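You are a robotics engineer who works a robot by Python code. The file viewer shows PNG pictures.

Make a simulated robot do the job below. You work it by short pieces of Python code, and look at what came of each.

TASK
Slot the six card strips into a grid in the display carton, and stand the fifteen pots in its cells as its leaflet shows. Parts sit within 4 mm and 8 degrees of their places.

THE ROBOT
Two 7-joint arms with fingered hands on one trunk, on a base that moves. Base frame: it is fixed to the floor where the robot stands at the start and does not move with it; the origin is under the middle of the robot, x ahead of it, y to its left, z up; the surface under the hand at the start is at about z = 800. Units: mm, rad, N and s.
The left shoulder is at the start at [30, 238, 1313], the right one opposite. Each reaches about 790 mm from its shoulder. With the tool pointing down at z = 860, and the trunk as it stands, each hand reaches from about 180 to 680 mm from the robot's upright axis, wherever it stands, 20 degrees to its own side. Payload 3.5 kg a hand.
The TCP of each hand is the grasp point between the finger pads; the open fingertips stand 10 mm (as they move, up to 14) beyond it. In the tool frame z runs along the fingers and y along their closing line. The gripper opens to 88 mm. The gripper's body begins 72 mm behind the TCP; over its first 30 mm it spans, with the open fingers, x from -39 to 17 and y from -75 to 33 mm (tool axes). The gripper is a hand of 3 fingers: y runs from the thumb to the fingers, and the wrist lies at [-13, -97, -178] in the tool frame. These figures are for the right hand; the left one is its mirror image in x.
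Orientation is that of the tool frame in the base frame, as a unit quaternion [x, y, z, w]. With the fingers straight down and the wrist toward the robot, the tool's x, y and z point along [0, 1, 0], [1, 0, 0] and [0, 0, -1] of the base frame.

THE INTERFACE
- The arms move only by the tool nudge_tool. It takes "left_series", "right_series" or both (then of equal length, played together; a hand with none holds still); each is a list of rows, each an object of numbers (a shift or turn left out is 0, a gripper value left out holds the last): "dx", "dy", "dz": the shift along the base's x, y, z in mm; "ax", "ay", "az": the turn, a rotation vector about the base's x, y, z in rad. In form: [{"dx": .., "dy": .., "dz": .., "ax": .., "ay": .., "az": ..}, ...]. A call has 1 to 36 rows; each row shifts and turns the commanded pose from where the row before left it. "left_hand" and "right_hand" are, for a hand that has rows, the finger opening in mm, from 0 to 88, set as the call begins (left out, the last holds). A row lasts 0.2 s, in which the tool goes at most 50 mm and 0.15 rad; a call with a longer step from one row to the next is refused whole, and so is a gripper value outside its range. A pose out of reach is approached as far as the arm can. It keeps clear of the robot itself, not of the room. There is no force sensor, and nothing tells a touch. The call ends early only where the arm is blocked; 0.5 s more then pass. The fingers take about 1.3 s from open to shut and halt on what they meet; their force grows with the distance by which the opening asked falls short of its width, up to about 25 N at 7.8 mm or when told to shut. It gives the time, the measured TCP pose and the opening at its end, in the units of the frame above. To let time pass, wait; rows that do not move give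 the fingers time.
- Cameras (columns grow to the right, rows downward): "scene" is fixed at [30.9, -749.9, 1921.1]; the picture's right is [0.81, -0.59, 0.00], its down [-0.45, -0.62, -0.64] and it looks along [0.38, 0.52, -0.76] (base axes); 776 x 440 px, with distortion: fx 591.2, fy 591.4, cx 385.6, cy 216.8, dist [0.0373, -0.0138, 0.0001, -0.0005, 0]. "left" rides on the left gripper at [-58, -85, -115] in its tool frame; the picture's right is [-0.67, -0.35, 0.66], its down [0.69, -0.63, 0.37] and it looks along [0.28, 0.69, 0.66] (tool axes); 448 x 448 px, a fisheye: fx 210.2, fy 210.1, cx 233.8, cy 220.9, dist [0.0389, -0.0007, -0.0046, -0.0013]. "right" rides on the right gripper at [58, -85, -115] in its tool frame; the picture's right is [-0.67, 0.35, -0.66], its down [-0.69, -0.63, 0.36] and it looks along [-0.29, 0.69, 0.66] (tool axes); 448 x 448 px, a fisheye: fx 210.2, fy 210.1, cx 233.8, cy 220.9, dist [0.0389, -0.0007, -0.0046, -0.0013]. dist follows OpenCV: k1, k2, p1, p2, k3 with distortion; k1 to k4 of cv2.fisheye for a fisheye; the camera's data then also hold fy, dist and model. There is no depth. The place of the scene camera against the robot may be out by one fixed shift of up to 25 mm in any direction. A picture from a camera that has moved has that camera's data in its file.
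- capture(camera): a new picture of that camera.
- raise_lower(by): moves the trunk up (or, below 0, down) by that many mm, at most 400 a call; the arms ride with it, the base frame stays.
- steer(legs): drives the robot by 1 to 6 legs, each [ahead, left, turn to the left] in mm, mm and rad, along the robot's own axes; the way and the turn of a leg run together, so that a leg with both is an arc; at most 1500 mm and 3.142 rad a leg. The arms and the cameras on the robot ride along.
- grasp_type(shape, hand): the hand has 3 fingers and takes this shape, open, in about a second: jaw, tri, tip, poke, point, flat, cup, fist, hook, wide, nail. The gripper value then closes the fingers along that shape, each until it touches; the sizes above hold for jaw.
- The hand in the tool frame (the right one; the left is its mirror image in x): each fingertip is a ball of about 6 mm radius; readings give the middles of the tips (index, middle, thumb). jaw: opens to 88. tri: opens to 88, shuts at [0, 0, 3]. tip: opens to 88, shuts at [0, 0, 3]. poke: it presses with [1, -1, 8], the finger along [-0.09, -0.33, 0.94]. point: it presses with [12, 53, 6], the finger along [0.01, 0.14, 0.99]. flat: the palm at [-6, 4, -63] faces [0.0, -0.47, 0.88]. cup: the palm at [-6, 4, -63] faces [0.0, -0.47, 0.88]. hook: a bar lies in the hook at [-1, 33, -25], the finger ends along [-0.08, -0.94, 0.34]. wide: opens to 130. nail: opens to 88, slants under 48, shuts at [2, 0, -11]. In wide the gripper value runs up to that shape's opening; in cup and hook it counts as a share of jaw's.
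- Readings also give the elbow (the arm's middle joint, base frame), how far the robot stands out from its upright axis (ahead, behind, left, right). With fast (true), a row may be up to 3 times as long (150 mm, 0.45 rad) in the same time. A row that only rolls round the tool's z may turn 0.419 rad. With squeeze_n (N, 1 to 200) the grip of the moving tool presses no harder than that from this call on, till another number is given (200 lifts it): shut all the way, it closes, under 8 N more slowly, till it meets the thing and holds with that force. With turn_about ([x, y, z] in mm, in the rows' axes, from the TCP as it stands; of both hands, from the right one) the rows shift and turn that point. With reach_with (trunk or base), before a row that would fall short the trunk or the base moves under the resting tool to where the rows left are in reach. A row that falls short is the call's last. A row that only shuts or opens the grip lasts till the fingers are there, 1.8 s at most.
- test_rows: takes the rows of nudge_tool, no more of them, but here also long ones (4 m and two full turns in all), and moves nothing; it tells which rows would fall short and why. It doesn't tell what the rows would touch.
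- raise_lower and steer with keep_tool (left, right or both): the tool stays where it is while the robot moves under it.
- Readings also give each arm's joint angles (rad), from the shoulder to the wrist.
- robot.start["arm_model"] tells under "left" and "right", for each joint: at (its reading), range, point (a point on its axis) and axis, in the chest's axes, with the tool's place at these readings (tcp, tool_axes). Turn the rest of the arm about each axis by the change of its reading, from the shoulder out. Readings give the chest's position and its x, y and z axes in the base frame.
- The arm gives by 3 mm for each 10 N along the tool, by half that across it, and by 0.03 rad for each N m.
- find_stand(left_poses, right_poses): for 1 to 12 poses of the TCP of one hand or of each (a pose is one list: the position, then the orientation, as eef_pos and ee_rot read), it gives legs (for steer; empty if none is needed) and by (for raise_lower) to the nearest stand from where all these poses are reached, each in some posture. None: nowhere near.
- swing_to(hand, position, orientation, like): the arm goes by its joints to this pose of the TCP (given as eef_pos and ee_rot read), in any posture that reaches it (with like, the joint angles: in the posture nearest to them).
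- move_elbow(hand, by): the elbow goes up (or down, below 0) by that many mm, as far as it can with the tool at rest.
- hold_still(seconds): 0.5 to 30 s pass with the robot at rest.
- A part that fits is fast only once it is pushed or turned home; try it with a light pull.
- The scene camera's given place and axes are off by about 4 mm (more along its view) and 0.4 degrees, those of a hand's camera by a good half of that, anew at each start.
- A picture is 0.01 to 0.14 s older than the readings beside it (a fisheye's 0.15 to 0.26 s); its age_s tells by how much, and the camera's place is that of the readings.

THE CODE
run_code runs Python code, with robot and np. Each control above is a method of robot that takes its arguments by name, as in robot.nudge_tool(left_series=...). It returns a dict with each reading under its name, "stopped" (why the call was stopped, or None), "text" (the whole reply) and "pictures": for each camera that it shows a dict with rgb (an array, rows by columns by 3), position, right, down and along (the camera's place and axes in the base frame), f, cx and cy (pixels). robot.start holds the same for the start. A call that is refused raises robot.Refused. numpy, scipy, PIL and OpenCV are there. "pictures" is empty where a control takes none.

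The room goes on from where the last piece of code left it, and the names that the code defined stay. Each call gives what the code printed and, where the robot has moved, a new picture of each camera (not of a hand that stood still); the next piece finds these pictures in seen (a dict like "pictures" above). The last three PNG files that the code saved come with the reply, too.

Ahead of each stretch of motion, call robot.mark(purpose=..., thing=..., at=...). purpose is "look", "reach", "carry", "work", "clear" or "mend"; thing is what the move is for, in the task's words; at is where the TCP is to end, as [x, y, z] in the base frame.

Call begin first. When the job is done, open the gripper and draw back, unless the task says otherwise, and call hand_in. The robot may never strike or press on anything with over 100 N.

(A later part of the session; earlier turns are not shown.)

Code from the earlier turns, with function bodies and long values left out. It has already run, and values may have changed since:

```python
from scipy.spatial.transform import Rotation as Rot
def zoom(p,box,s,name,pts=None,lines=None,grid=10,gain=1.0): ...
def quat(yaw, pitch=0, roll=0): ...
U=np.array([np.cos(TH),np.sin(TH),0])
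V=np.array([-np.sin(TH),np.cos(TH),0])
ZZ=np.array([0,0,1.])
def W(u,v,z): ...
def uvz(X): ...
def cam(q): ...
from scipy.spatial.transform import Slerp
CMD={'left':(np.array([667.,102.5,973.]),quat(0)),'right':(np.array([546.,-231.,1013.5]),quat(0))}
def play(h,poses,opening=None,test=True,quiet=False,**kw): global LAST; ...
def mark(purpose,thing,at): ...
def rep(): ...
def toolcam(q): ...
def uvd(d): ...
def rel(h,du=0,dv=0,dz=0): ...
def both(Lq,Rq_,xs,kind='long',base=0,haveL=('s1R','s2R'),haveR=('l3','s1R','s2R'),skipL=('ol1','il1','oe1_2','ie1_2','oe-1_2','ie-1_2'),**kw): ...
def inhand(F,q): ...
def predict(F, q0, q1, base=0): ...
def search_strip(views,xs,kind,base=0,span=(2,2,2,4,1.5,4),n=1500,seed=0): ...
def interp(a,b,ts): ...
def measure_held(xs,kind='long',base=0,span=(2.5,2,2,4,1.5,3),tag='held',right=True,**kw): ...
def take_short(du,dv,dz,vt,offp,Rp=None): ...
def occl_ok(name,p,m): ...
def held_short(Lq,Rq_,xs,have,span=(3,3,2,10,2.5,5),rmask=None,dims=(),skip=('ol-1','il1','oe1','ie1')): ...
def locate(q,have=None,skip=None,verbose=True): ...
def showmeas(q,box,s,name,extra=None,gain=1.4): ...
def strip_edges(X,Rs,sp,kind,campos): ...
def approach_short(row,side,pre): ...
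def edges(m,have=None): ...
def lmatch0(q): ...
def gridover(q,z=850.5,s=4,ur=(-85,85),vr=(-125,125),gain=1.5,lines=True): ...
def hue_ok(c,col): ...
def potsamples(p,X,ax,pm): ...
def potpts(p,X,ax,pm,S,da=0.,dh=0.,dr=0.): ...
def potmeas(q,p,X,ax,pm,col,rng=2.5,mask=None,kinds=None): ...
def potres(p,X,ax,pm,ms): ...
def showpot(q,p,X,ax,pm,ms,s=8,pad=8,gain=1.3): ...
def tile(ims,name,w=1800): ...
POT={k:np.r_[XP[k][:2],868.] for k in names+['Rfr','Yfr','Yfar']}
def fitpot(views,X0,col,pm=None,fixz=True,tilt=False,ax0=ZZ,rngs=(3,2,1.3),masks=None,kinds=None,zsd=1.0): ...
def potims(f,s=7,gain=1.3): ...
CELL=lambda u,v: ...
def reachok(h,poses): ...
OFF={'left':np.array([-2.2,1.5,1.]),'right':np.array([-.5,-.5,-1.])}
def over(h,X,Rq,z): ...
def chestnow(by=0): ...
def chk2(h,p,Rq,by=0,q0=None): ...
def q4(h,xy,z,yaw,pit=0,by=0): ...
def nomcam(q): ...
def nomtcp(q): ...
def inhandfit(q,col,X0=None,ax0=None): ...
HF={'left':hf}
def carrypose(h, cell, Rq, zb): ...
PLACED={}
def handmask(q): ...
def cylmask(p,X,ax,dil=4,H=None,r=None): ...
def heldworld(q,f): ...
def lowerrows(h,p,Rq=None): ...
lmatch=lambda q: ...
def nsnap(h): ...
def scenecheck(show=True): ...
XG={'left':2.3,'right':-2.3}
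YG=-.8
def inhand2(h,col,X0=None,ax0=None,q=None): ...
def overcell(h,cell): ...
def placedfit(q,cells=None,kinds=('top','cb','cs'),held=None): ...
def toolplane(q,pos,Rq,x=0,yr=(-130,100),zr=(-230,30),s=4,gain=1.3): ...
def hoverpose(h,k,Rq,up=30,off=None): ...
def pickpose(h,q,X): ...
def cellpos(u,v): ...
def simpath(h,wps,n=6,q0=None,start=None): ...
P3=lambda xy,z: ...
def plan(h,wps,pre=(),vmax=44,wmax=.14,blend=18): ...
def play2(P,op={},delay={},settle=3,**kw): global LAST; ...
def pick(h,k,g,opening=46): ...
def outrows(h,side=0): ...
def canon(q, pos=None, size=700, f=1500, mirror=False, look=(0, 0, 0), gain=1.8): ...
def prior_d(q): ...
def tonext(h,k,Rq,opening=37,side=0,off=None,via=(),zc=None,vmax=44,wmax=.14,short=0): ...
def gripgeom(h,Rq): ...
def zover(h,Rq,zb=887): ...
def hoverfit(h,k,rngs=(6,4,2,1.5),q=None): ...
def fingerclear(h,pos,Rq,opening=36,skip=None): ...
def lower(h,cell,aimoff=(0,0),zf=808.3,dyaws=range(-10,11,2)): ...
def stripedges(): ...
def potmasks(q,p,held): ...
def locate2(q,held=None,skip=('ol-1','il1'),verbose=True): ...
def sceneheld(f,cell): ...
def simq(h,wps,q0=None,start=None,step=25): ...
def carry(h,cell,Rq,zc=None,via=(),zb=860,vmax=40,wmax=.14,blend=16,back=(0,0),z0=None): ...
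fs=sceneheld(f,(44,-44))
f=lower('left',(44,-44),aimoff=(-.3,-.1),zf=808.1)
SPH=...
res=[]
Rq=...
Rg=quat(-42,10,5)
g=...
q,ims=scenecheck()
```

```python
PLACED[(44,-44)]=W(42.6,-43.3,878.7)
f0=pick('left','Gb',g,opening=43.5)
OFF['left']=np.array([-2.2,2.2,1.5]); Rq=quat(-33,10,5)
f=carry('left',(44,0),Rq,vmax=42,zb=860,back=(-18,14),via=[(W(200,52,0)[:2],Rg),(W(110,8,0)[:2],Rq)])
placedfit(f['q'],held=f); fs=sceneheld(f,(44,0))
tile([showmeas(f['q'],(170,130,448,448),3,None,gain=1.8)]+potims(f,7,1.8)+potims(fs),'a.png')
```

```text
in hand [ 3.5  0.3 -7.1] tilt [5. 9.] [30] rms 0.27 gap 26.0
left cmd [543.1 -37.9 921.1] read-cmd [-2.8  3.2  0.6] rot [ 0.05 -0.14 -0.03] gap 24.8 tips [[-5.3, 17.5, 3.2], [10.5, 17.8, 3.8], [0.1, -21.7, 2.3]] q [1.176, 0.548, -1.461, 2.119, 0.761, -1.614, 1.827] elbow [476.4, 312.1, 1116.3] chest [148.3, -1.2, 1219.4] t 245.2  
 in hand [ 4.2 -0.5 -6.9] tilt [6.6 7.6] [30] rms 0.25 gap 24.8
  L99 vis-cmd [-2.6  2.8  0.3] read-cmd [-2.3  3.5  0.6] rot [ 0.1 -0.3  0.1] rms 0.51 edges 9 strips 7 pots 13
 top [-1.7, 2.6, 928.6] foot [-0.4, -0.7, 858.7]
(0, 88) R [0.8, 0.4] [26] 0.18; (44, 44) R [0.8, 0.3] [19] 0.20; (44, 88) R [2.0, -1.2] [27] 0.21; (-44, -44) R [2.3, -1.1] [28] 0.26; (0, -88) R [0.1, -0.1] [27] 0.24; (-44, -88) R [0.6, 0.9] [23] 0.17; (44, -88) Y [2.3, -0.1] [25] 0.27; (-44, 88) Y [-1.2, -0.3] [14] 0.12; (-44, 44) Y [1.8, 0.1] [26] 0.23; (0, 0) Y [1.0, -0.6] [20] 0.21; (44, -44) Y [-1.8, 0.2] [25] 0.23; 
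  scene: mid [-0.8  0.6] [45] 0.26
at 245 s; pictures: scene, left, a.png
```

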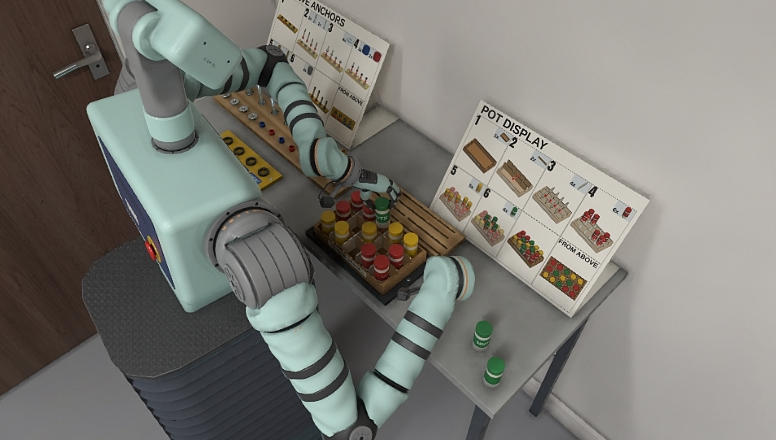

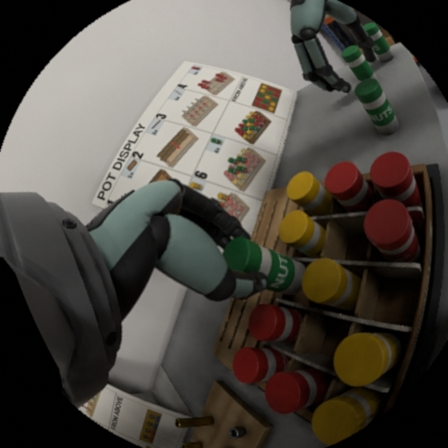

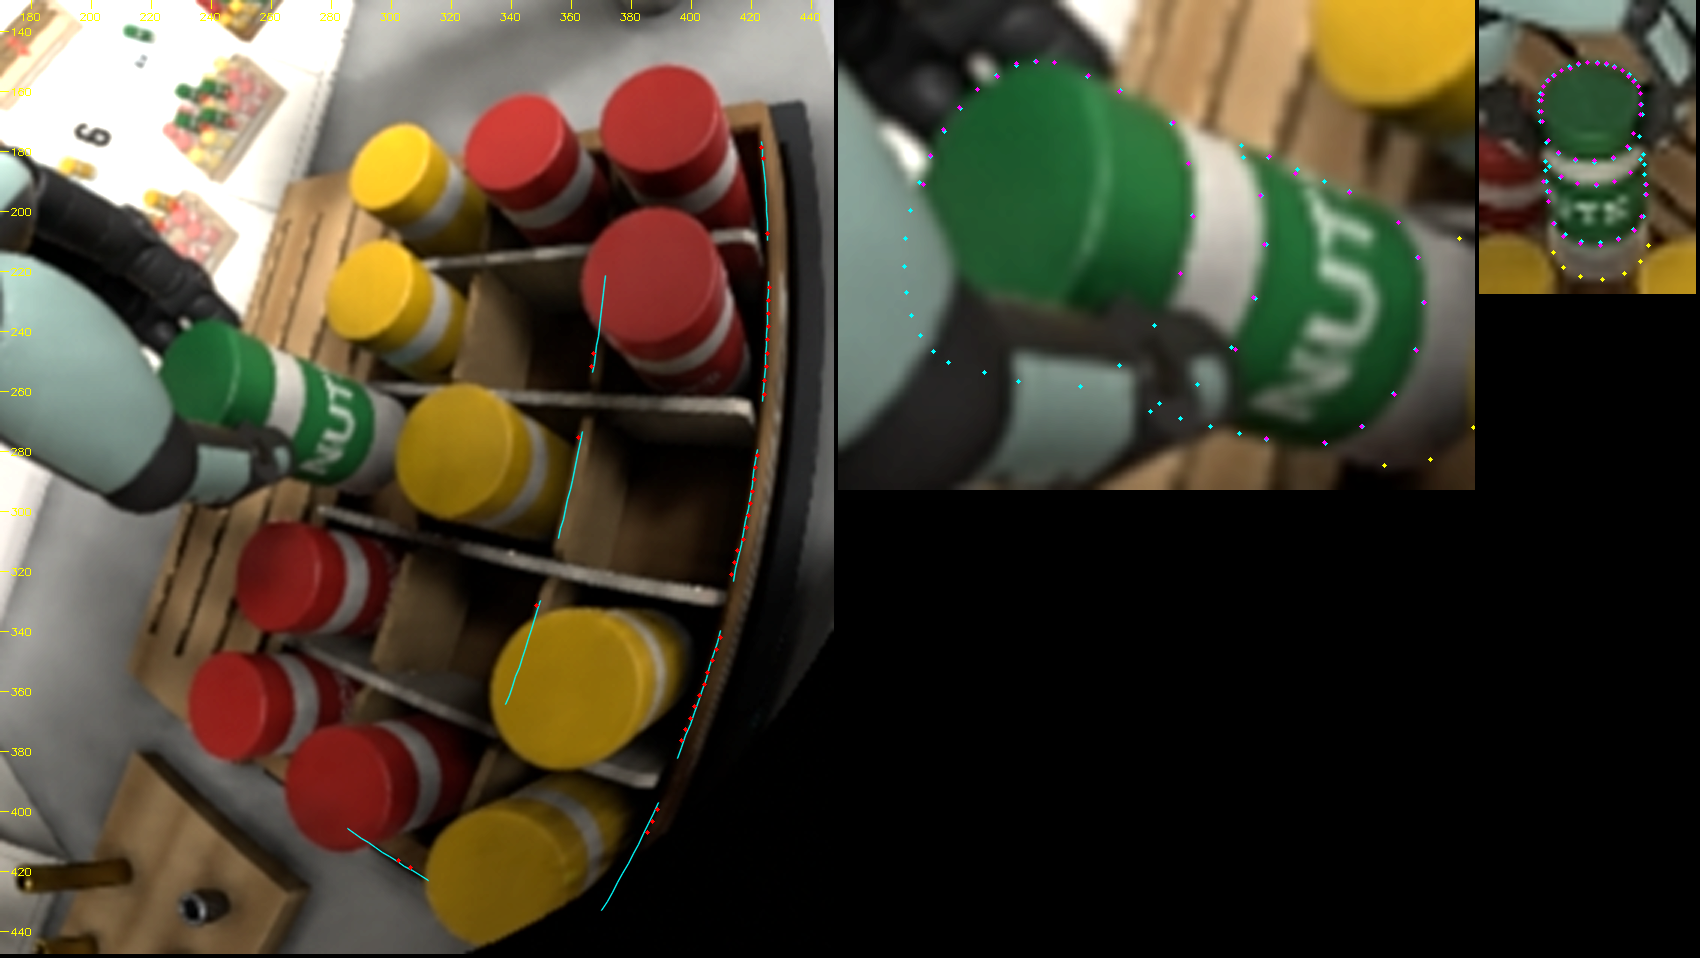

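```python
PLACED[(44,-44)]=W(42.3,-43.5,878.7)
f=lower('left',(44,0),aimoff=(.3,-.2),zf=808.4)
placedfit(f['q'],held=f)
tile([showmeas(f['q'],(170,100,448,448),3,None,gain=1.8)]+potims(f,7,1.8),'a.png')
```

```text
tilt 2.9 dyaw 0 clear [ 3.2 17.7  2.3] shift [  1.2  -0.4 -50.2] read-cmd z 0.6 -> 2.9
 in hand [ 4.6  0.4 -6.4] tilt [5.8 8.1] [15] rms 0.35 gap 24.4
  L100 vis-cmd [-2.1  2.   1. ] read-cmd [-2.5  3.1  2.9] rot [ 0.  -0.7  0.3] rms 0.74 edges 6 strips 6 pots 12
 top [1.6, -0.5, 878.7] foot [2.5, 0.2, 808.8]
(0, 88) R [-0.4, -0.8] [25] 0.39; (44, 44) R [-0.3, -0.1] [14] 0.28; (44, 88) R [0.8, -1.8] [22] 0.40; (-44, -44) R [1.7, -0.4] [18] 0.31; (0, -88) R [-0.3, 0.5] [28] 0.30; (-44, -88) R [0.4, 1.6] [25] 0.32; (44, -88) Y [2.2, 0.0] [25] 0.37; (-44, 88) Y [-2.2, -1.5] [11] 0.21; (-44, 44) Y [0.9, -0.7] [24] 0.34; (0, 0) Y [0.1, -0.5] [10] 0.21; (44, -44) Y [-1.9, 0.6] [20] 0.30; (44, 0) G [1.9, -0.3] [0] 0.00;
at 247 s; pictures: scene, left, a.png
```

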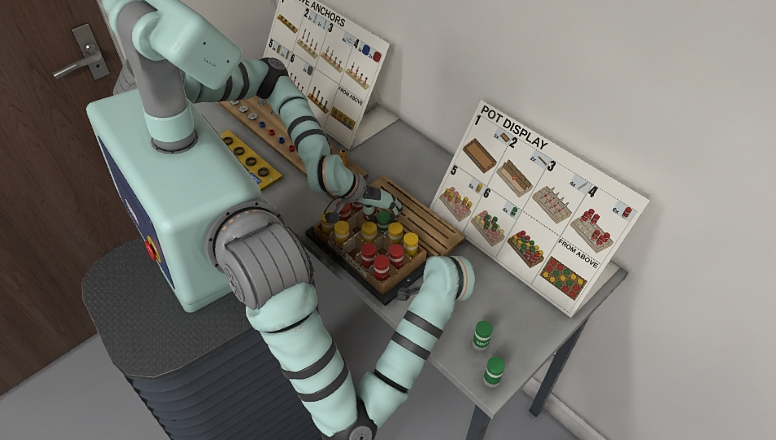

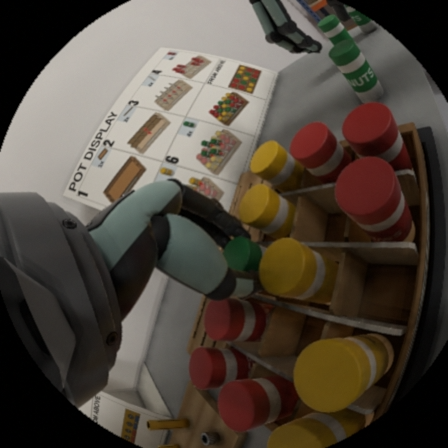

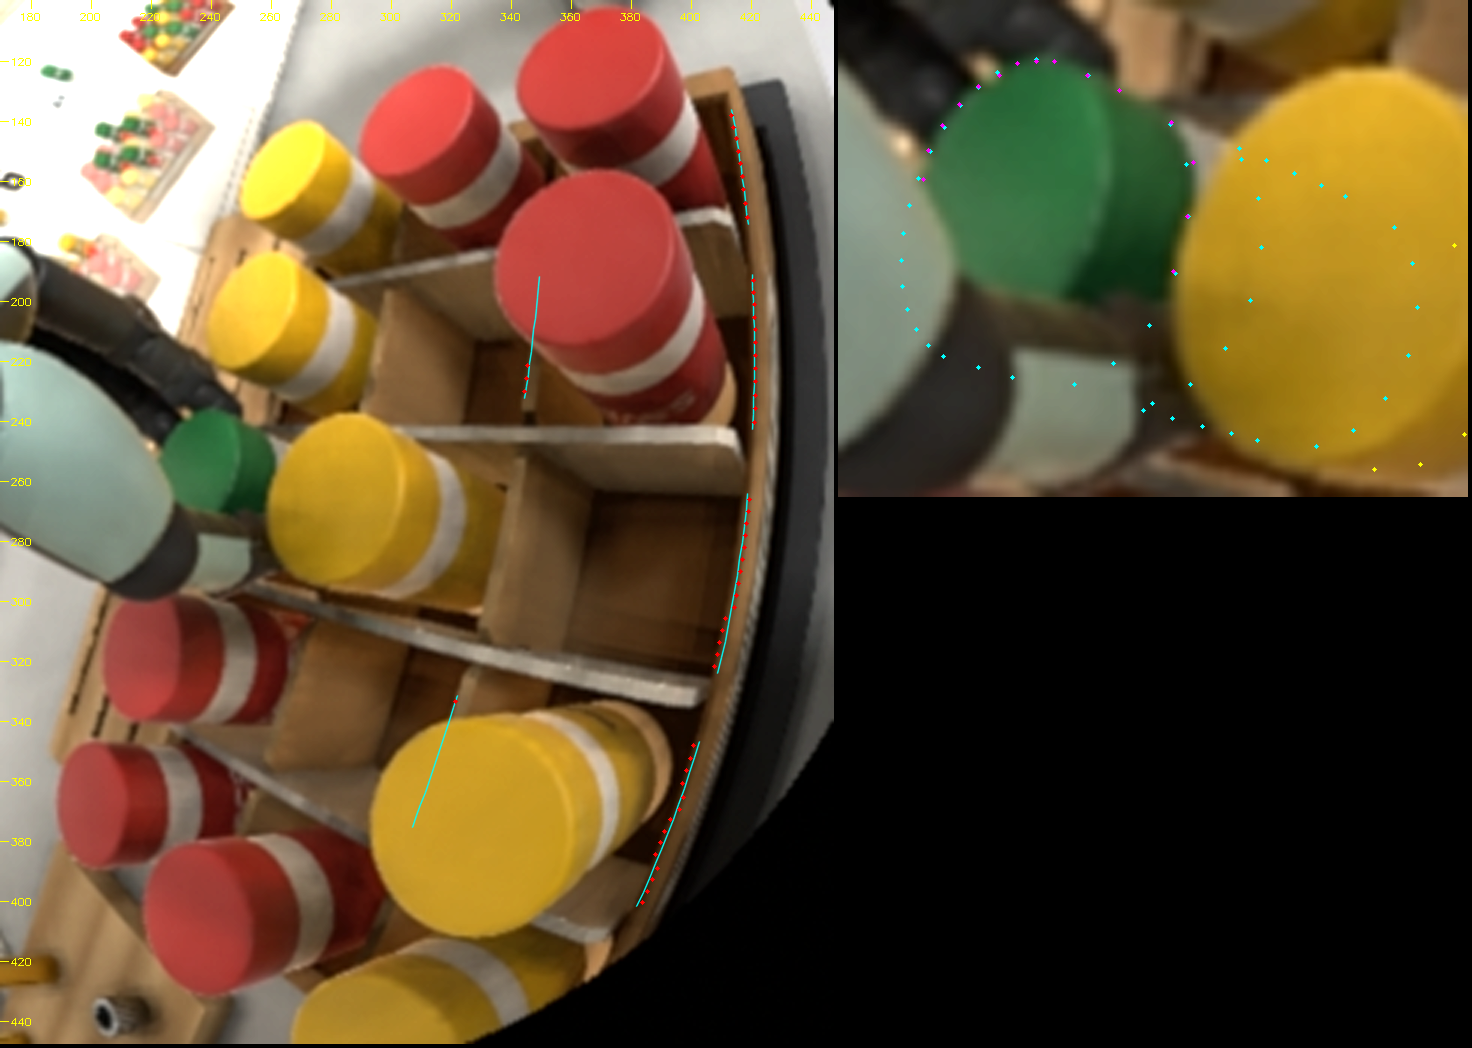

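```python
pk=np.array([535,205,965.]); Rk=quat(-58)
mark('clear','green pot',pk)
ps=plan('left',[(rel('left',dv=8,dz=55),CMD['left'][1]),(pk,Rk)],pre=outrows('left',.6))
play('left',ps+[ps[-1]]*2,37)
q,ims=scenecheck()
Lp=nsnap('left'); locate2(Lp); placedfit(Lp)
def gripgeom(h,Rq):
    ax=Rq.inv().apply(ZZ); d={'left':8,'right':7.0}[h]+21*abs(ax[1])*.45+7*abs(ax[0]); G=np.array([XG[h],YG+(.8 if h=='right' else 0),3.])
    return G+ax*d,ax
g=hoverfit('right','G1')
f0=pick('right','G1',g,opening=None)
OFF['right']=np.array([-1.6,.6,-1.2]); Rq=quat(50)
f=carry('right',(0,44),Rq,zc=zover('right',Rq,889),vmax=42,zb=862,z0=None)
placedfit(f['q'],held=f)
tile([showmeas(f['q'],(10,120,300,448),3,None,gain=1.6)]+potims(f,7,1.6)+[showmeas(Lp,(170,80,420,300),3,None,gain=1.6)],'a.png')
```

```text
left cmd [535. 205. 965.] read-cmd [-3.5  3.   1.2] rot [-0.19 -0.17  0.27] gap 35.5 tips [[-4.8, 24.3, 3.9], [8.5, 23.8, 4.1], [0.3, -25.1, 2.3]] q [1.363, 1.508, -1.653, 2.258, 1.497, -0.536, 0.232] elbow [336.7, 503.9, 1275.2] chest [146.0, 0.3, 1220.6] t 251.1  
(0, 88) R [1.8 1.7] [25] 0.23; (44, 44) R [2.3 1.1] [27] 0.26; (44, 88) R [ 3.4 -0.2] [24] 0.16; (-44, -44) R [3.2 0.4] [27] 0.26; (0, -88) R [1.1 0.7] [26] 0.19; (-44, -88) R [1.6 1.7] [25] 0.22; (44, -88) Y [3.6 1. ] [25] 0.21; (-44, 88) Y [0.1 1.3] [27] 0.26; (-44, 44) Y [2.6 1.2] [26] 0.19; (0, 0) Y [2.3 1. ] [26] 0.24; (44, -44) Y [-0.1  1.5] [27] 0.21; (44, 0) G [3.8 0.5] [28] 0.26; 
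  L101 vis-cmd [-2.7  2.9 -0.1] read-cmd [-3.   3.5  1.2] rot [-0.1 -0.1  0.1] rms 0.24 edges 3 strips 0 pots 9
(0, 88) R [1.1, 1.0] [28] 0.24; (44, 44) R [0.9, 0.2] [24] 0.17; (44, 88) R [2.5, -0.7] [21] 0.17; (-44, -44) R [2.0, -0.5] [20] 0.26; (0, -88) R [-0.5, 0.3] [28] 0.25; (-44, -88) R [0.4, 1.3] [21] 0.16; (44, -88) Y [1.6, 1.3] [22] 0.25; (-44, 88) Y [-1.2, 0.5] [24] 0.22; (-44, 44) Y [1.4, 0.1] [24] 0.28; (0, 0) Y [0.8, -0.7] [26] 0.32; (44, -44) Y [-2.5, -0.2] [17] 0.37; (44, 0) G [1.7, -0.6] [23] 0.28; 
G1 hand [ 505.9 -259.9  870.1] d [-0.8  1.4 -0.9] [37] rms 0.40
 in hand [-2.5  1.3 -5.3] tilt [-0.5  0.5] [29] rms 0.23 gap 25.9
right cmd [492.6   3.5 927.9] read-cmd [-3.4  4.7  2.6] rot [-0.15 -0.07  0.12] gap 25.4 tips [[5.0, 20.7, 4.1], [-9.2, 19.8, 3.5], [2.4, -19.0, 3.2]] q [0.442, 0.264, -0.71, 2.224, 1.049, -1.963, 0.857] elbow [323.9, -289.8, 949.3] chest [146.2, 2.8, 1220.9] t 256.7  
 in hand [-1.4 -2.  -9.8] tilt [-12.7  18.7] [6] rms 0.52 gap 25.4
  R104 vis-cmd [-2.1  4.  -1.9] read-cmd [-2.7  5.1  2.6] rot [ 0.1 -0.2  0.5] rms 0.65 edges 9 strips 2 pots 10
 top [-3.0, 1.6, 935.7] foot [-30.1, -2.2, 871.3]
(0, 88) R [0.7, 1.0] [25] 0.32; (44, 44) R [0.5, 0.9] [0] 0.00; (44, 88) R [2.1, -0.9] [9] 0.22; (-44, -44) R [2.0, -0.7] [25] 0.31; (0, -88) R [-0.4, 0.3] [26] 0.21; (-44, -88) R [0.4, 1.2] [20] 0.22; (44, -88) Y [1.7, 0.3] [26] 0.26; (-44, 88) Y [-1.3, 0.6] [22] 0.24; (-44, 44) Y [2.2, 0.1] [13] 0.47; (0, 0) Y [1.9, -5.4] [20] 0.23; (44, -44) Y [-2.1, 0.6] [26] 0.30; (44, 0) G [1.5, 0.3] [11] 0.16;
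at 257 s; pictures: scene, right, left, a.png
```

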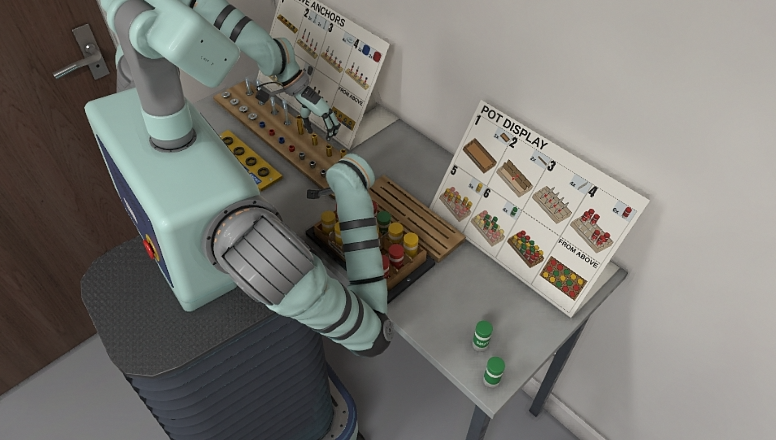

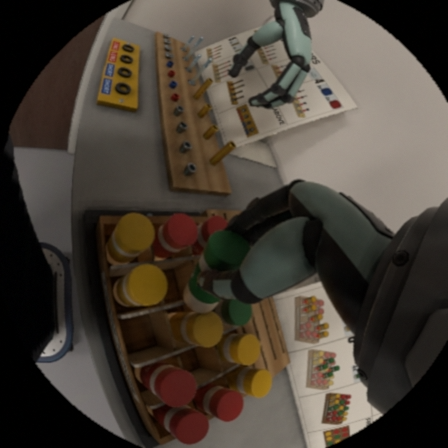

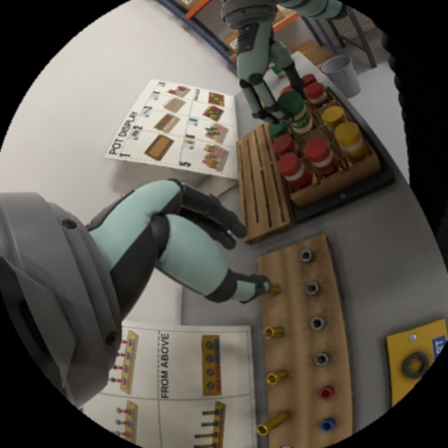

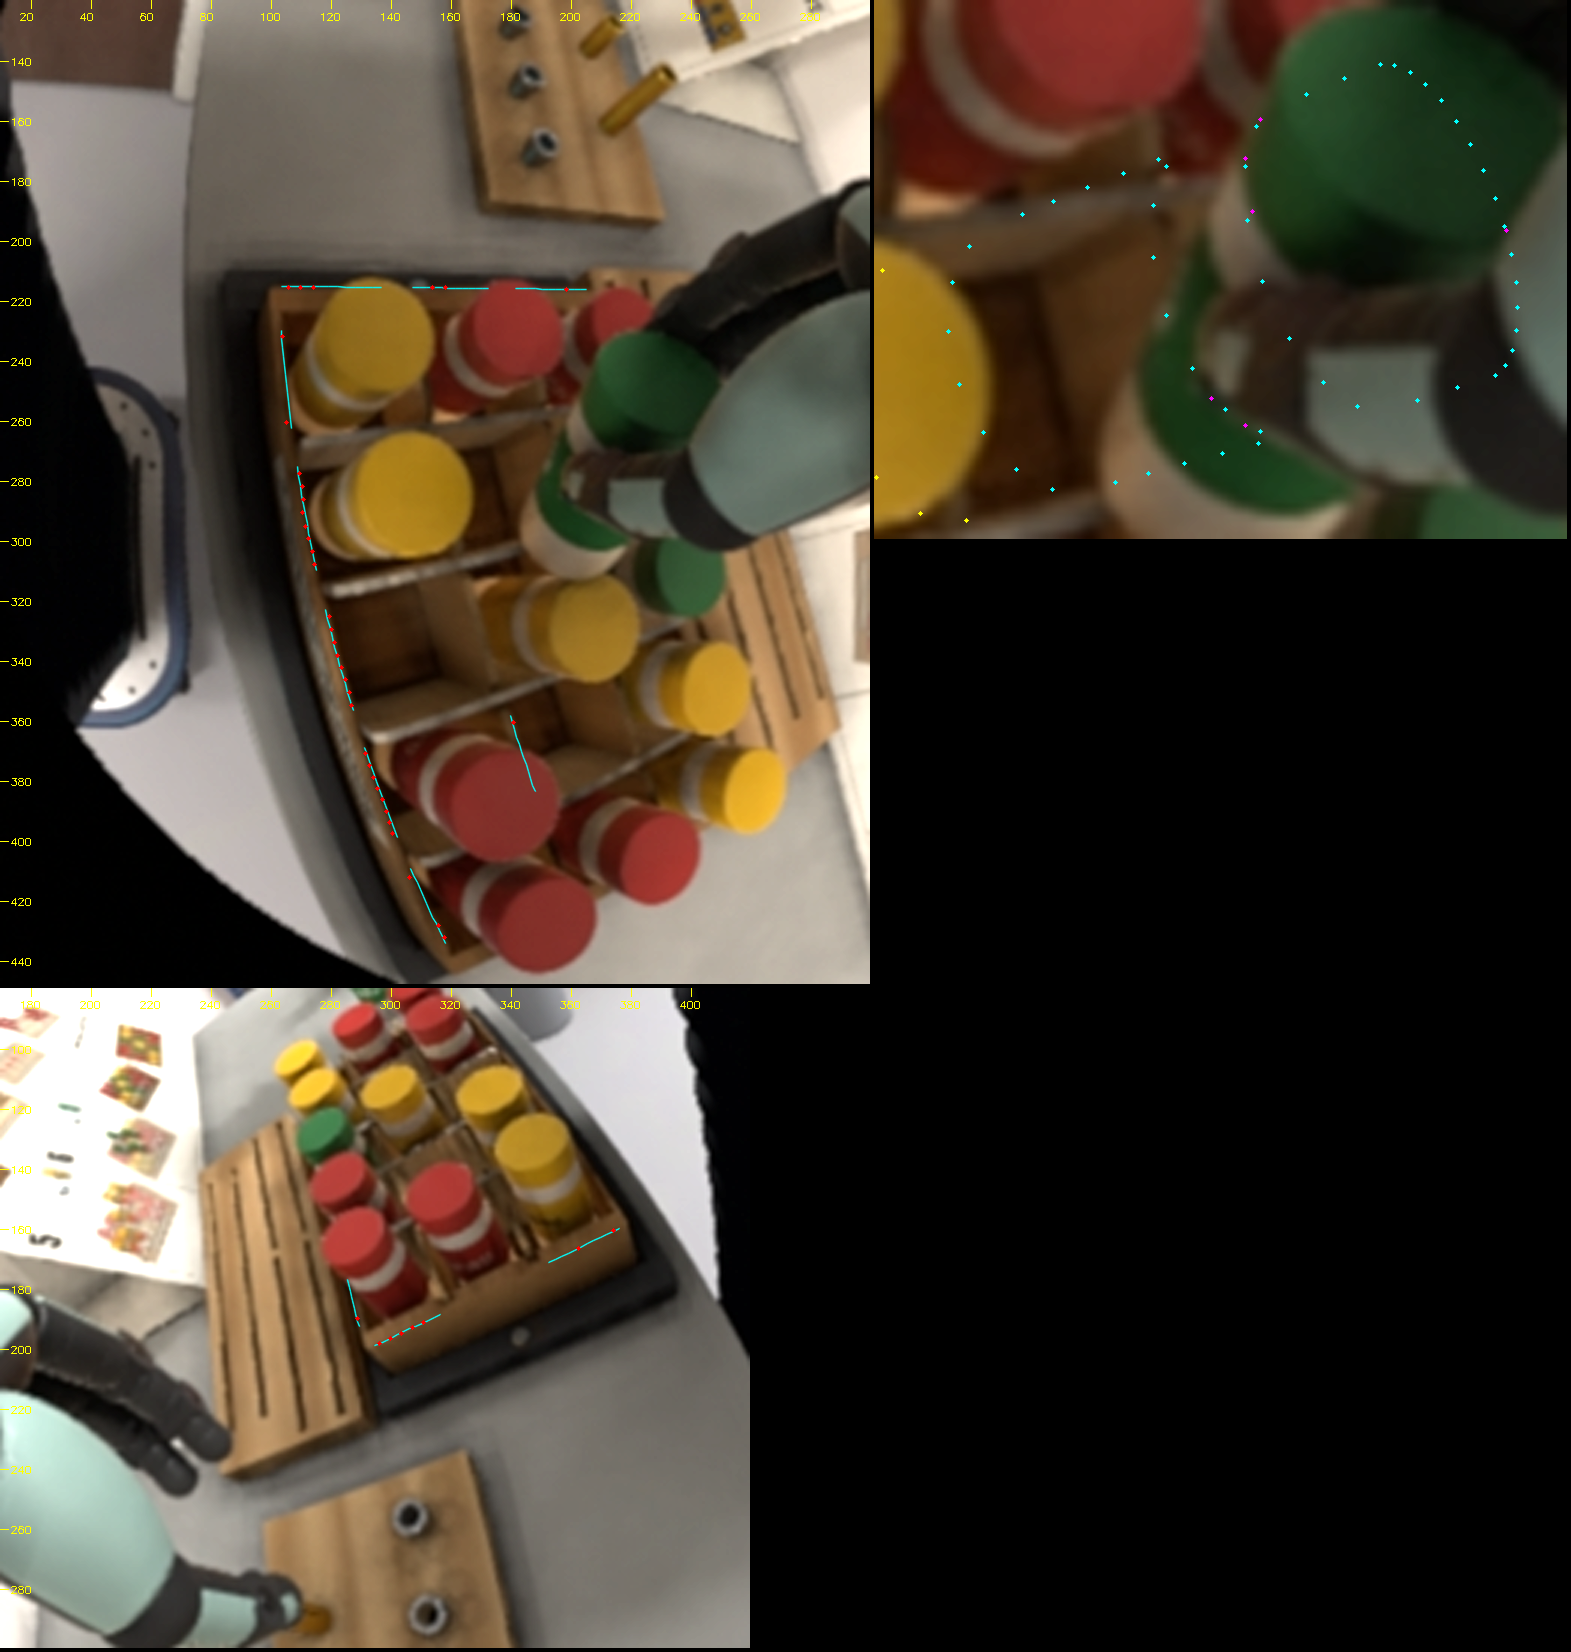

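```python
Rr=nsnap('right'); Lq=nsnap('left'); y0=PLACED.pop((0,0))
hm0=HF['right']
locate2(Rr,dict(X=np.array([-2.5,3,-5.]),ax=np.array([.25,.25,-.93])))
# left view: mask the right hand and its pot
m_extra=np.zeros((448,448),bool); m_extra[0:140,230:315]=True
_hm=handmask; handmask=lambda q:(_hm(q)|m_extra) if q is Lq else _hm(q)
locate2(Lq); handmask=_hm
pos,Rv=Rr['vis']; print(uvz(pos).round(1))
best=None
for tu in(-.1,0,.1):
    for tv in(.2,.3,.4):
        ax0=ZZ+U*tu+V*tv; ax0/=np.linalg.norm(ax0); X0=pos+Rv.apply([-2,0,3])+ax0*8
        ff=fitpot([(Rr,cam(Rr)),(Lq,cam(Lq))],X0,'G',fixz=False,zsd=4,tilt=True,ax0=ax0,rngs=(6,4,2.5,1.5))
        s=sum(ff['n'])-40*ff['rms']
        if best is None or s>best[0]: best=(s,ff)
ff=best[1]; print('top',uvz(ff['X']).round(1).tolist(),'foot',uvz(ff['X']-70*ff['ax']).round(1).tolist(),'axis deg',np.degrees(uvd(ff['ax'])[:2]).round(1),ff['n'],ff['rms'])
print('in tool',Rv.inv().apply(ff['X']-pos).round(1),np.degrees(Rv.inv().apply(ff['ax'])[:2]).round(1))
fy=fitpot([(Rr,cam(Rr))],W(1.9,-5.4,878.7),'Y',fixz=False,zsd=1,tilt=True,rngs=(4,2.5,1.5),kinds=('top','cb','cs','l1','ls'))
print('yellow top',uvz(fy['X']).round(1).tolist(),np.degrees(uvd(fy['ax'])[:2]).round(1),fy['n'],fy['rms'])
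tile([zoom(Rr,(150,205,290,370),6,None,gain=1.9),zoom(Lq,(230,40,380,200),6,None,gain=1.9)]+potims(ff,7,1.9)+potims(fy,7,1.8),'a.png',w=1900)
```

```text
R105 vis-cmd [-2.2  4.2 -1.9] read-cmd [-2.7  5.1  2.6] rot [ 0.1 -0.3  0.5] rms 0.69 edges 10 strips 3 pots 10
  L106 vis-cmd [-3.5  3.8  0. ] read-cmd [-2.6  3.9  0.6] rot [-0.1 -0.2  0.1] rms 0.28 edges 3 strips 0 pots 6
[ -2.5  48.3 925.9]
top [-3.0, 51.2, 936.0] foot [8.0, 26.0, 871.6] axis deg [-8.9 20.7] [13, 23] 0.43831798541146894
in tool [  2.5   1.7 -10. ] [21.2  7.6]
yellow top [1.6, -5.2, 879.3] [ 1.  -1.6] [26] 0.24010505074720323
at 257 s; pictures: a.png
```

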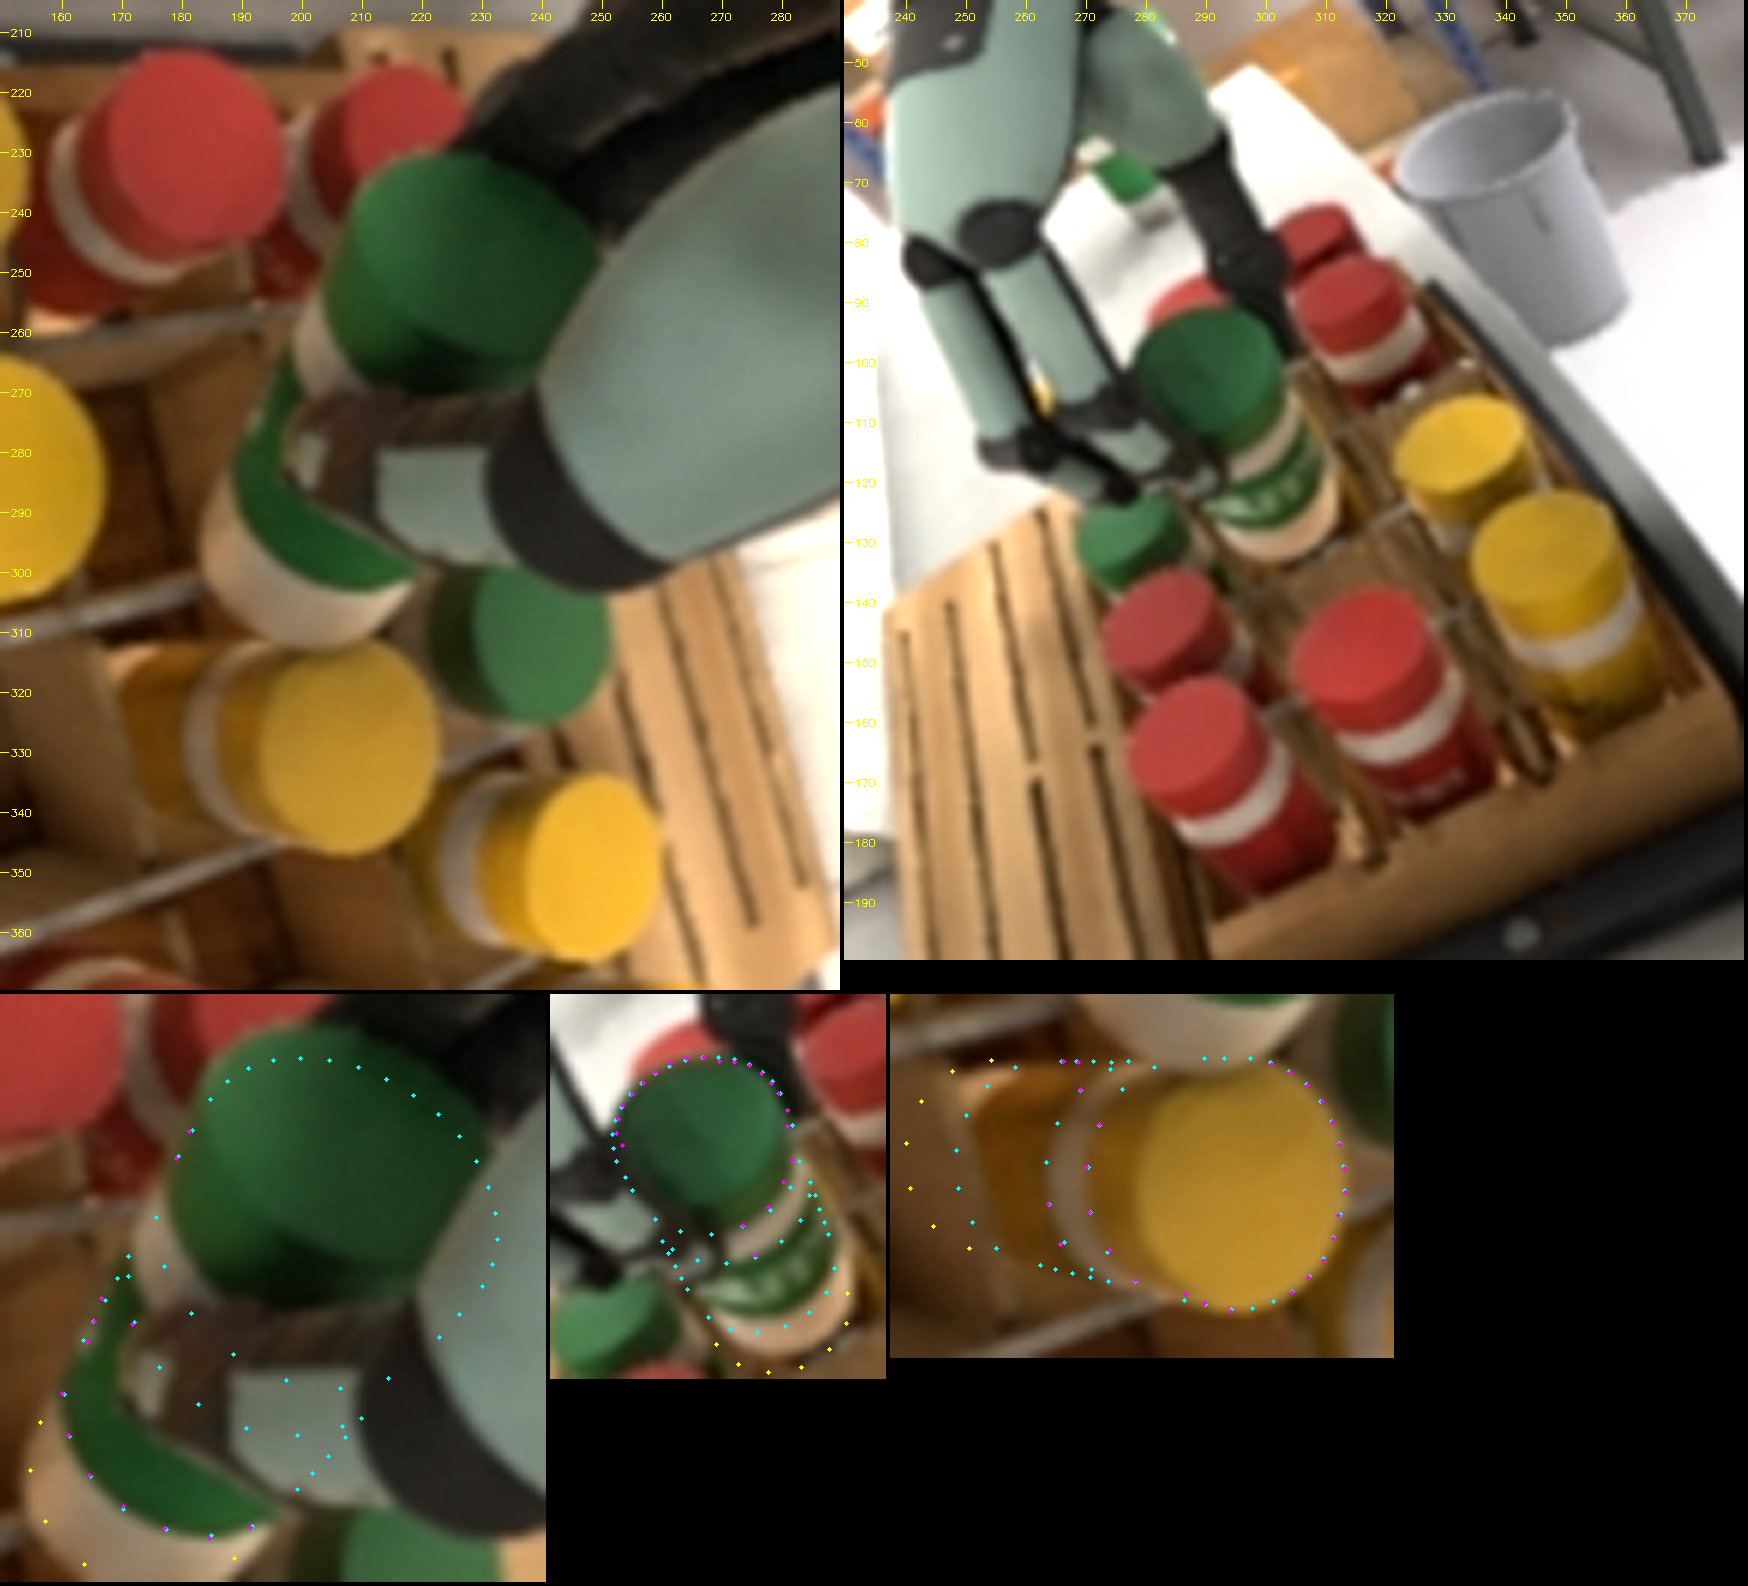

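```python
def boost(q,k): 
    b=dict(q); b['f32']=q['f32']*k; return b
V2=[(boost(Rr,2.5),cam(Rr)),(boost(Lq,2.5),cam(Lq))]
res=[]
for tu in(-.3,-.15,0):
    for tv in(.35,.45,.55,.65):
        for dv in (0,3):
            ax0=ZZ+U*tu+V*tv; ax0/=np.linalg.norm(ax0); X0=pos+Rv.apply([0,0,3])+ax0*12+V*dv
            ff=fitpot(V2,X0,'G',fixz=False,zsd=4,tilt=True,ax0=ax0,rngs=(7,5,3,2,1.5))
            res.append((sum(ff['n'])-40*ff['rms'],ff))
res.sort(key=lambda a:-a[0])
for s,ff in res[:5]: print(round(s,1),'top',uvz(ff['X']).round(1).tolist(),'foot',uvz(ff['X']-70*ff['ax']).round(1).tolist(),np.degrees(np.arcsin(uvd(ff['ax'])[:2])).round(1),ff['n'],round(ff['rms'],2))
ff=res[0][1]; HG=dict(X=Rv.inv().apply(ff['X']-pos),ax=Rv.inv().apply(ff['ax']),col='G'); print(HG)
tile(potims(ff,7,1.9),'a.png',w=1900)
```

```text
30.7 top [-2.0, 55.2, 937.9] foot [4.6, 24.0, 875.6] [-5.4 26.5] [28, 21] 0.46
30.7 top [-2.0, 55.3, 937.9] foot [4.6, 24.0, 875.6] [-5.4 26.5] [28, 21] 0.46
30.6 top [-2.1, 55.2, 937.9] foot [4.5, 24.0, 875.6] [-5.4 26.5] [28, 21] 0.46
30.6 top [-2.1, 55.2, 937.9] foot [4.5, 24.0, 875.6] [-5.4 26.5] [28, 21] 0.46
30.6 top [-2.0, 55.3, 937.9] foot [4.5, 24.0, 875.6] [-5.4 26.5] [28, 21] 0.46
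{'X': array([  4.8582476 ,   5.06721774, -11.96817979]), 'ax': array([ 0.39115732,  0.23534115, -0.88972496]), 'col': 'G'}
at 257 s; pictures: a.png
```

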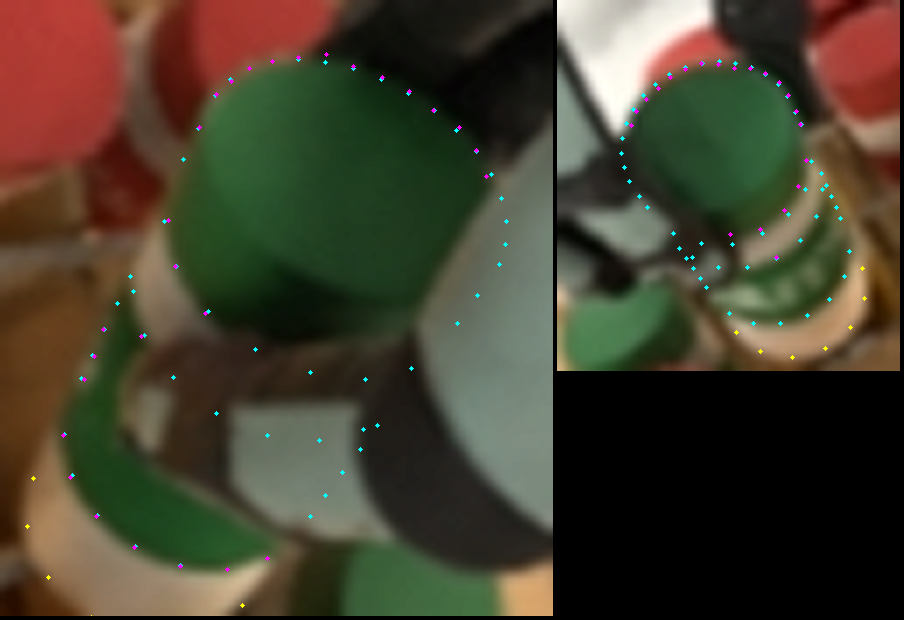

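```python
HF['right']=HG; PLACED[(0,0)]=W(1.2,-4,878.7)
R0_=CMD['right'][1]; axw=R0_.apply(HG['ax']); rvv=np.cross(axw,ZZ); rvv*=np.arcsin(np.linalg.norm(rvv))/np.linalg.norm(rvv); Rq=Rot.from_rotvec(rvv)*R0_
spot=W(-5,-195,0)[:2]; foot=HG['X']-70*HG['ax']; p=np.r_[spot,814]-Rq.apply(foot)-OFF['right']; p0=CMD['right'][0]
zc=p0[2]+32; pa=np.r_[W(-4,-165,0)[:2],zc-4]
wps=[(np.r_[p0[:2],zc],R0_),(pa,Rq),(p+ZZ*25,Rq),(p,Rq)]
Q,PS,em=simq('right',wps); print(p,em,Q[-1].round(2),PS[-1,3].round(0),PS[-1,5].round(0),PS[:,3,2].min())
mark('mend','green pot',p-ZZ*14)
pre=[(p0+V*a+ZZ*b,R0_) for a,b in((.5,4),(1,12),(1.5,22),(1.5,30))]
ps=plan('right',wps[1:],pre=pre,vmax=32,wmax=.1,blend=14)
play('right',ps+[ps[-1]]*3)
def refit_held(h,k=2.):
    q=nsnap(h); f=fitpot([(boost(q,k),toolcam(q))],HF[h]['X'],HF[h]['col'],fixz=False,zsd=2,tilt=True,ax0=HF[h]['ax'],rngs=(7,5,3,2,1.5)); f['q']=q; f['col']=HF[h]['col']
    print(' in hand',f['X'].round(1),np.degrees(np.arcsin(f['ax'][:2])).round(1),f['n'],'%.2f'%f['rms'],'gap',q['gap']); return f
f=refit_held('right',1.5); locate2(f['q'],f); X,ax=heldworld(f['q'],f); print('top',uvz(X).round(1).tolist(),'foot',uvz(X-70*ax).round(1).tolist())
q,ims=scenecheck()
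tile(potims(f,7,1.6)+ims,'a.png')
```

```text
[ 521.26877112 -235.5627441   871.45874783] 0.020912543871303795 [ 0.04  0.52  0.09  1.82  1.92 -1.66 -0.15] [ 209. -390.  960.] [ 493. -388. 1002.] 956.6810953929626
right cmd [ 521.3 -235.6  871.5] read-cmd [-0.8  0.5 -0.4] rot [-0.18 -0.22 -0.22] gap 25.8 tips [[5.0, 19.2, 4.3], [-9.7, 18.6, 2.9], [-0.6, -20.4, 2.7]] q [0.033, 0.496, 0.115, 1.852, 1.906, -1.696, -0.117] elbow [207.2, -388.0, 952.6] chest [148.5, -1.3, 1219.1] t 260.4  
 in hand [  2.2   2.4 -12.1] [18.   9.3] [28] 0.20 gap 25.8
  R107 vis-cmd [-0.9 -0.3 -2.1] read-cmd [-0.7  0.6 -0.4] rot [ 0.1 -0.3  0.1] rms 0.34 edges 10 strips 0 pots 12
top [-4.8, -199.6, 881.5] foot [-4.7, -191.0, 812.0]
(0, 88) R [1.8 1.6] [26] 0.33; (44, 44) R [2.3 1.1] [26] 0.27; (44, 88) R [ 3.6 -0.3] [25] 0.26; (-44, -44) R [3.2 0.3] [26] 0.20; (0, -88) R [1.2 0.6] [26] 0.17; (-44, -88) R [1.7 1.6] [26] 0.24; (44, -88) Y [3.7 1. ] [26] 0.20; (-44, 88) Y [0.2 1.3] [27] 0.23; (-44, 44) Y [2.8 1.2] [25] 0.20; (44, -44) Y [-0.1  1.5] [27] 0.22; (44, 0) G [3.6 0.3] [28] 0.26; (0, 0) Y [ 3.6 -4.2] [26] 0.28;
at 260 s; pictures: scene, right, a.png
```

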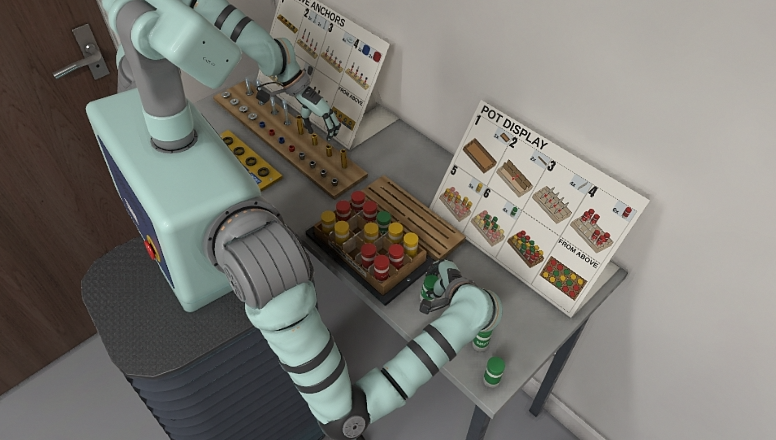

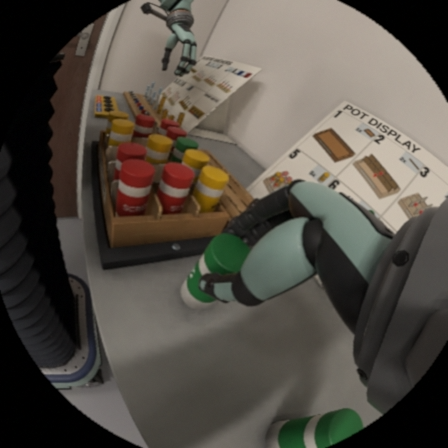

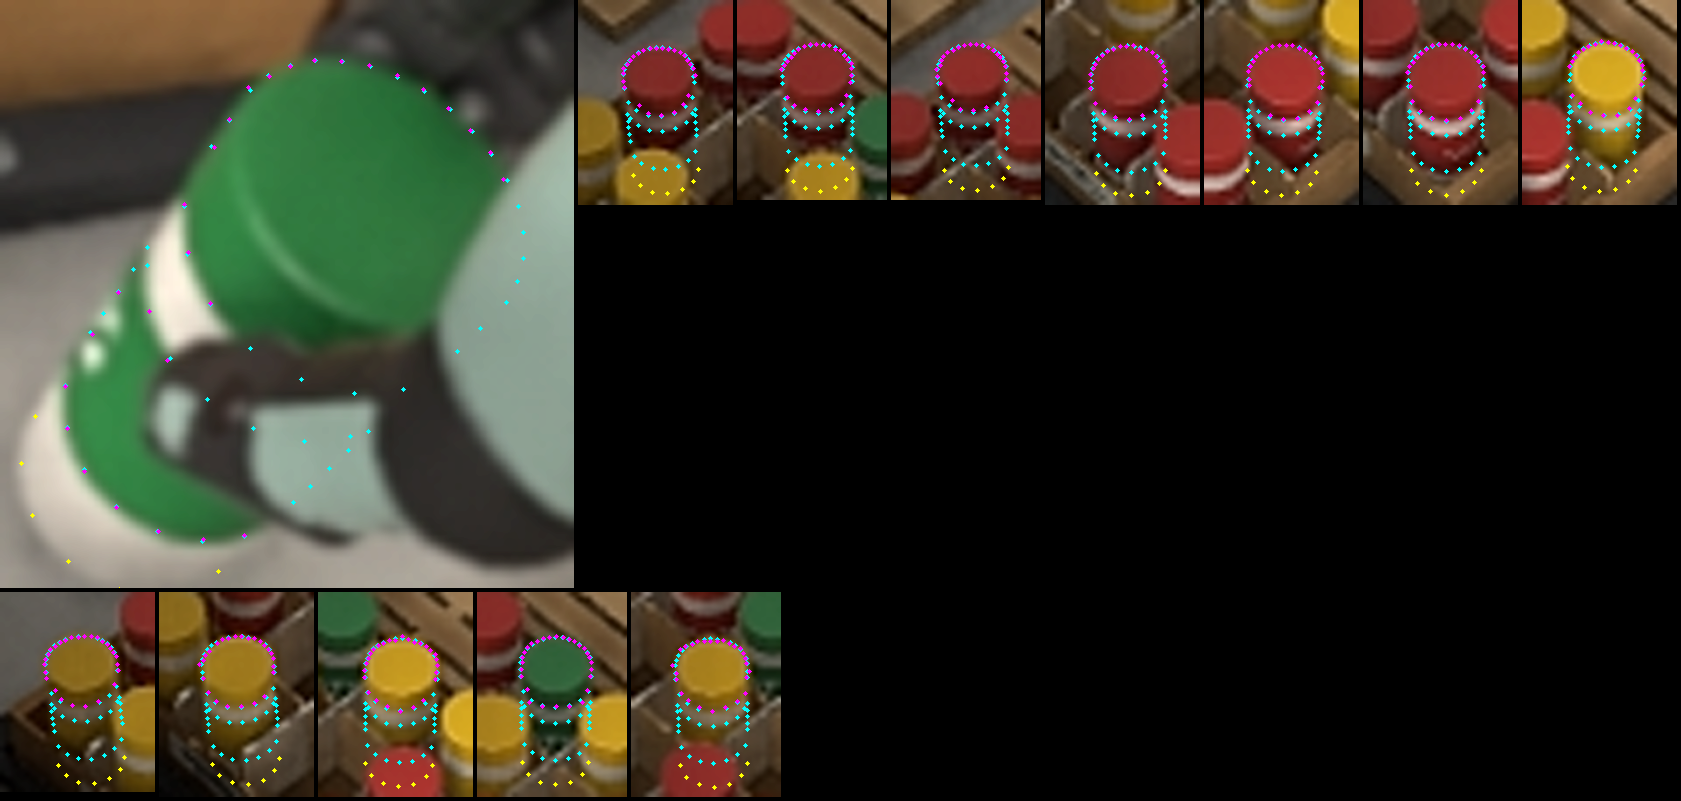

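```python
HF['right']=f; q=f['q']; X,ax=heldworld(q,f); pos,Rv=q['vis']; dR=Rot.from_rotvec(np.cross(ax,ZZ)); mid=X-ax*35
want=np.r_[mid[:2],800.2+35]; p=CMD['right'][0]+(want+dR.apply(pos-mid)-pos); Rq=dR*CMD['right'][1]; p0,R0_=CMD['right']
mark('mend','green pot',p); sl=Slerp([0,1],Rot.concatenate([R0_,Rq]))
play('right',[(np.r_[p0[:2]+(p-p0)[:2]*a,p0[2]+(p-p0)[2]*b],sl(a)) for a,b in((.5,.2),(1,.6),(1,.9),(1,1),(1,1),(1,1))])
f=refit_held('right',1.5); locate2(f['q'],f); X,ax=heldworld(f['q'],f); print('top',uvz(X).round(1).tolist(),'foot',uvz(X-70*ax).round(1).tolist())
tile(potims(f,7,1.6),'a.png')
```

```text
right cmd [ 520.9 -232.8  860. ] read-cmd [-1.8 -0.3  0. ] rot [-0.21 -0.11 -0.06] gap 25.8 tips [[5.0, 19.2, 4.3], [-9.7, 18.6, 2.9], [1.3, -20.2, 2.8]] q [0.031, 0.494, 0.072, 1.906, 1.765, -1.686, -0.087] elbow [204.5, -385.9, 953.0] chest [148.3, -1.0, 1219.1] t 261.7  
 in hand [  2.4   2.4 -12.2] [18.1  9.4] [28] 0.28 gap 25.8
  R108 vis-cmd [-1.  -0.8 -2.1] read-cmd [-1.9 -0.   0. ] rot [ 0.1 -0.3  0.1] rms 0.33 edges 10 strips 0 pots 12
top [-4.9, -195.7, 870.4] foot [-4.8, -195.8, 800.4]
at 262 s; pictures: scene, right, a.png
```

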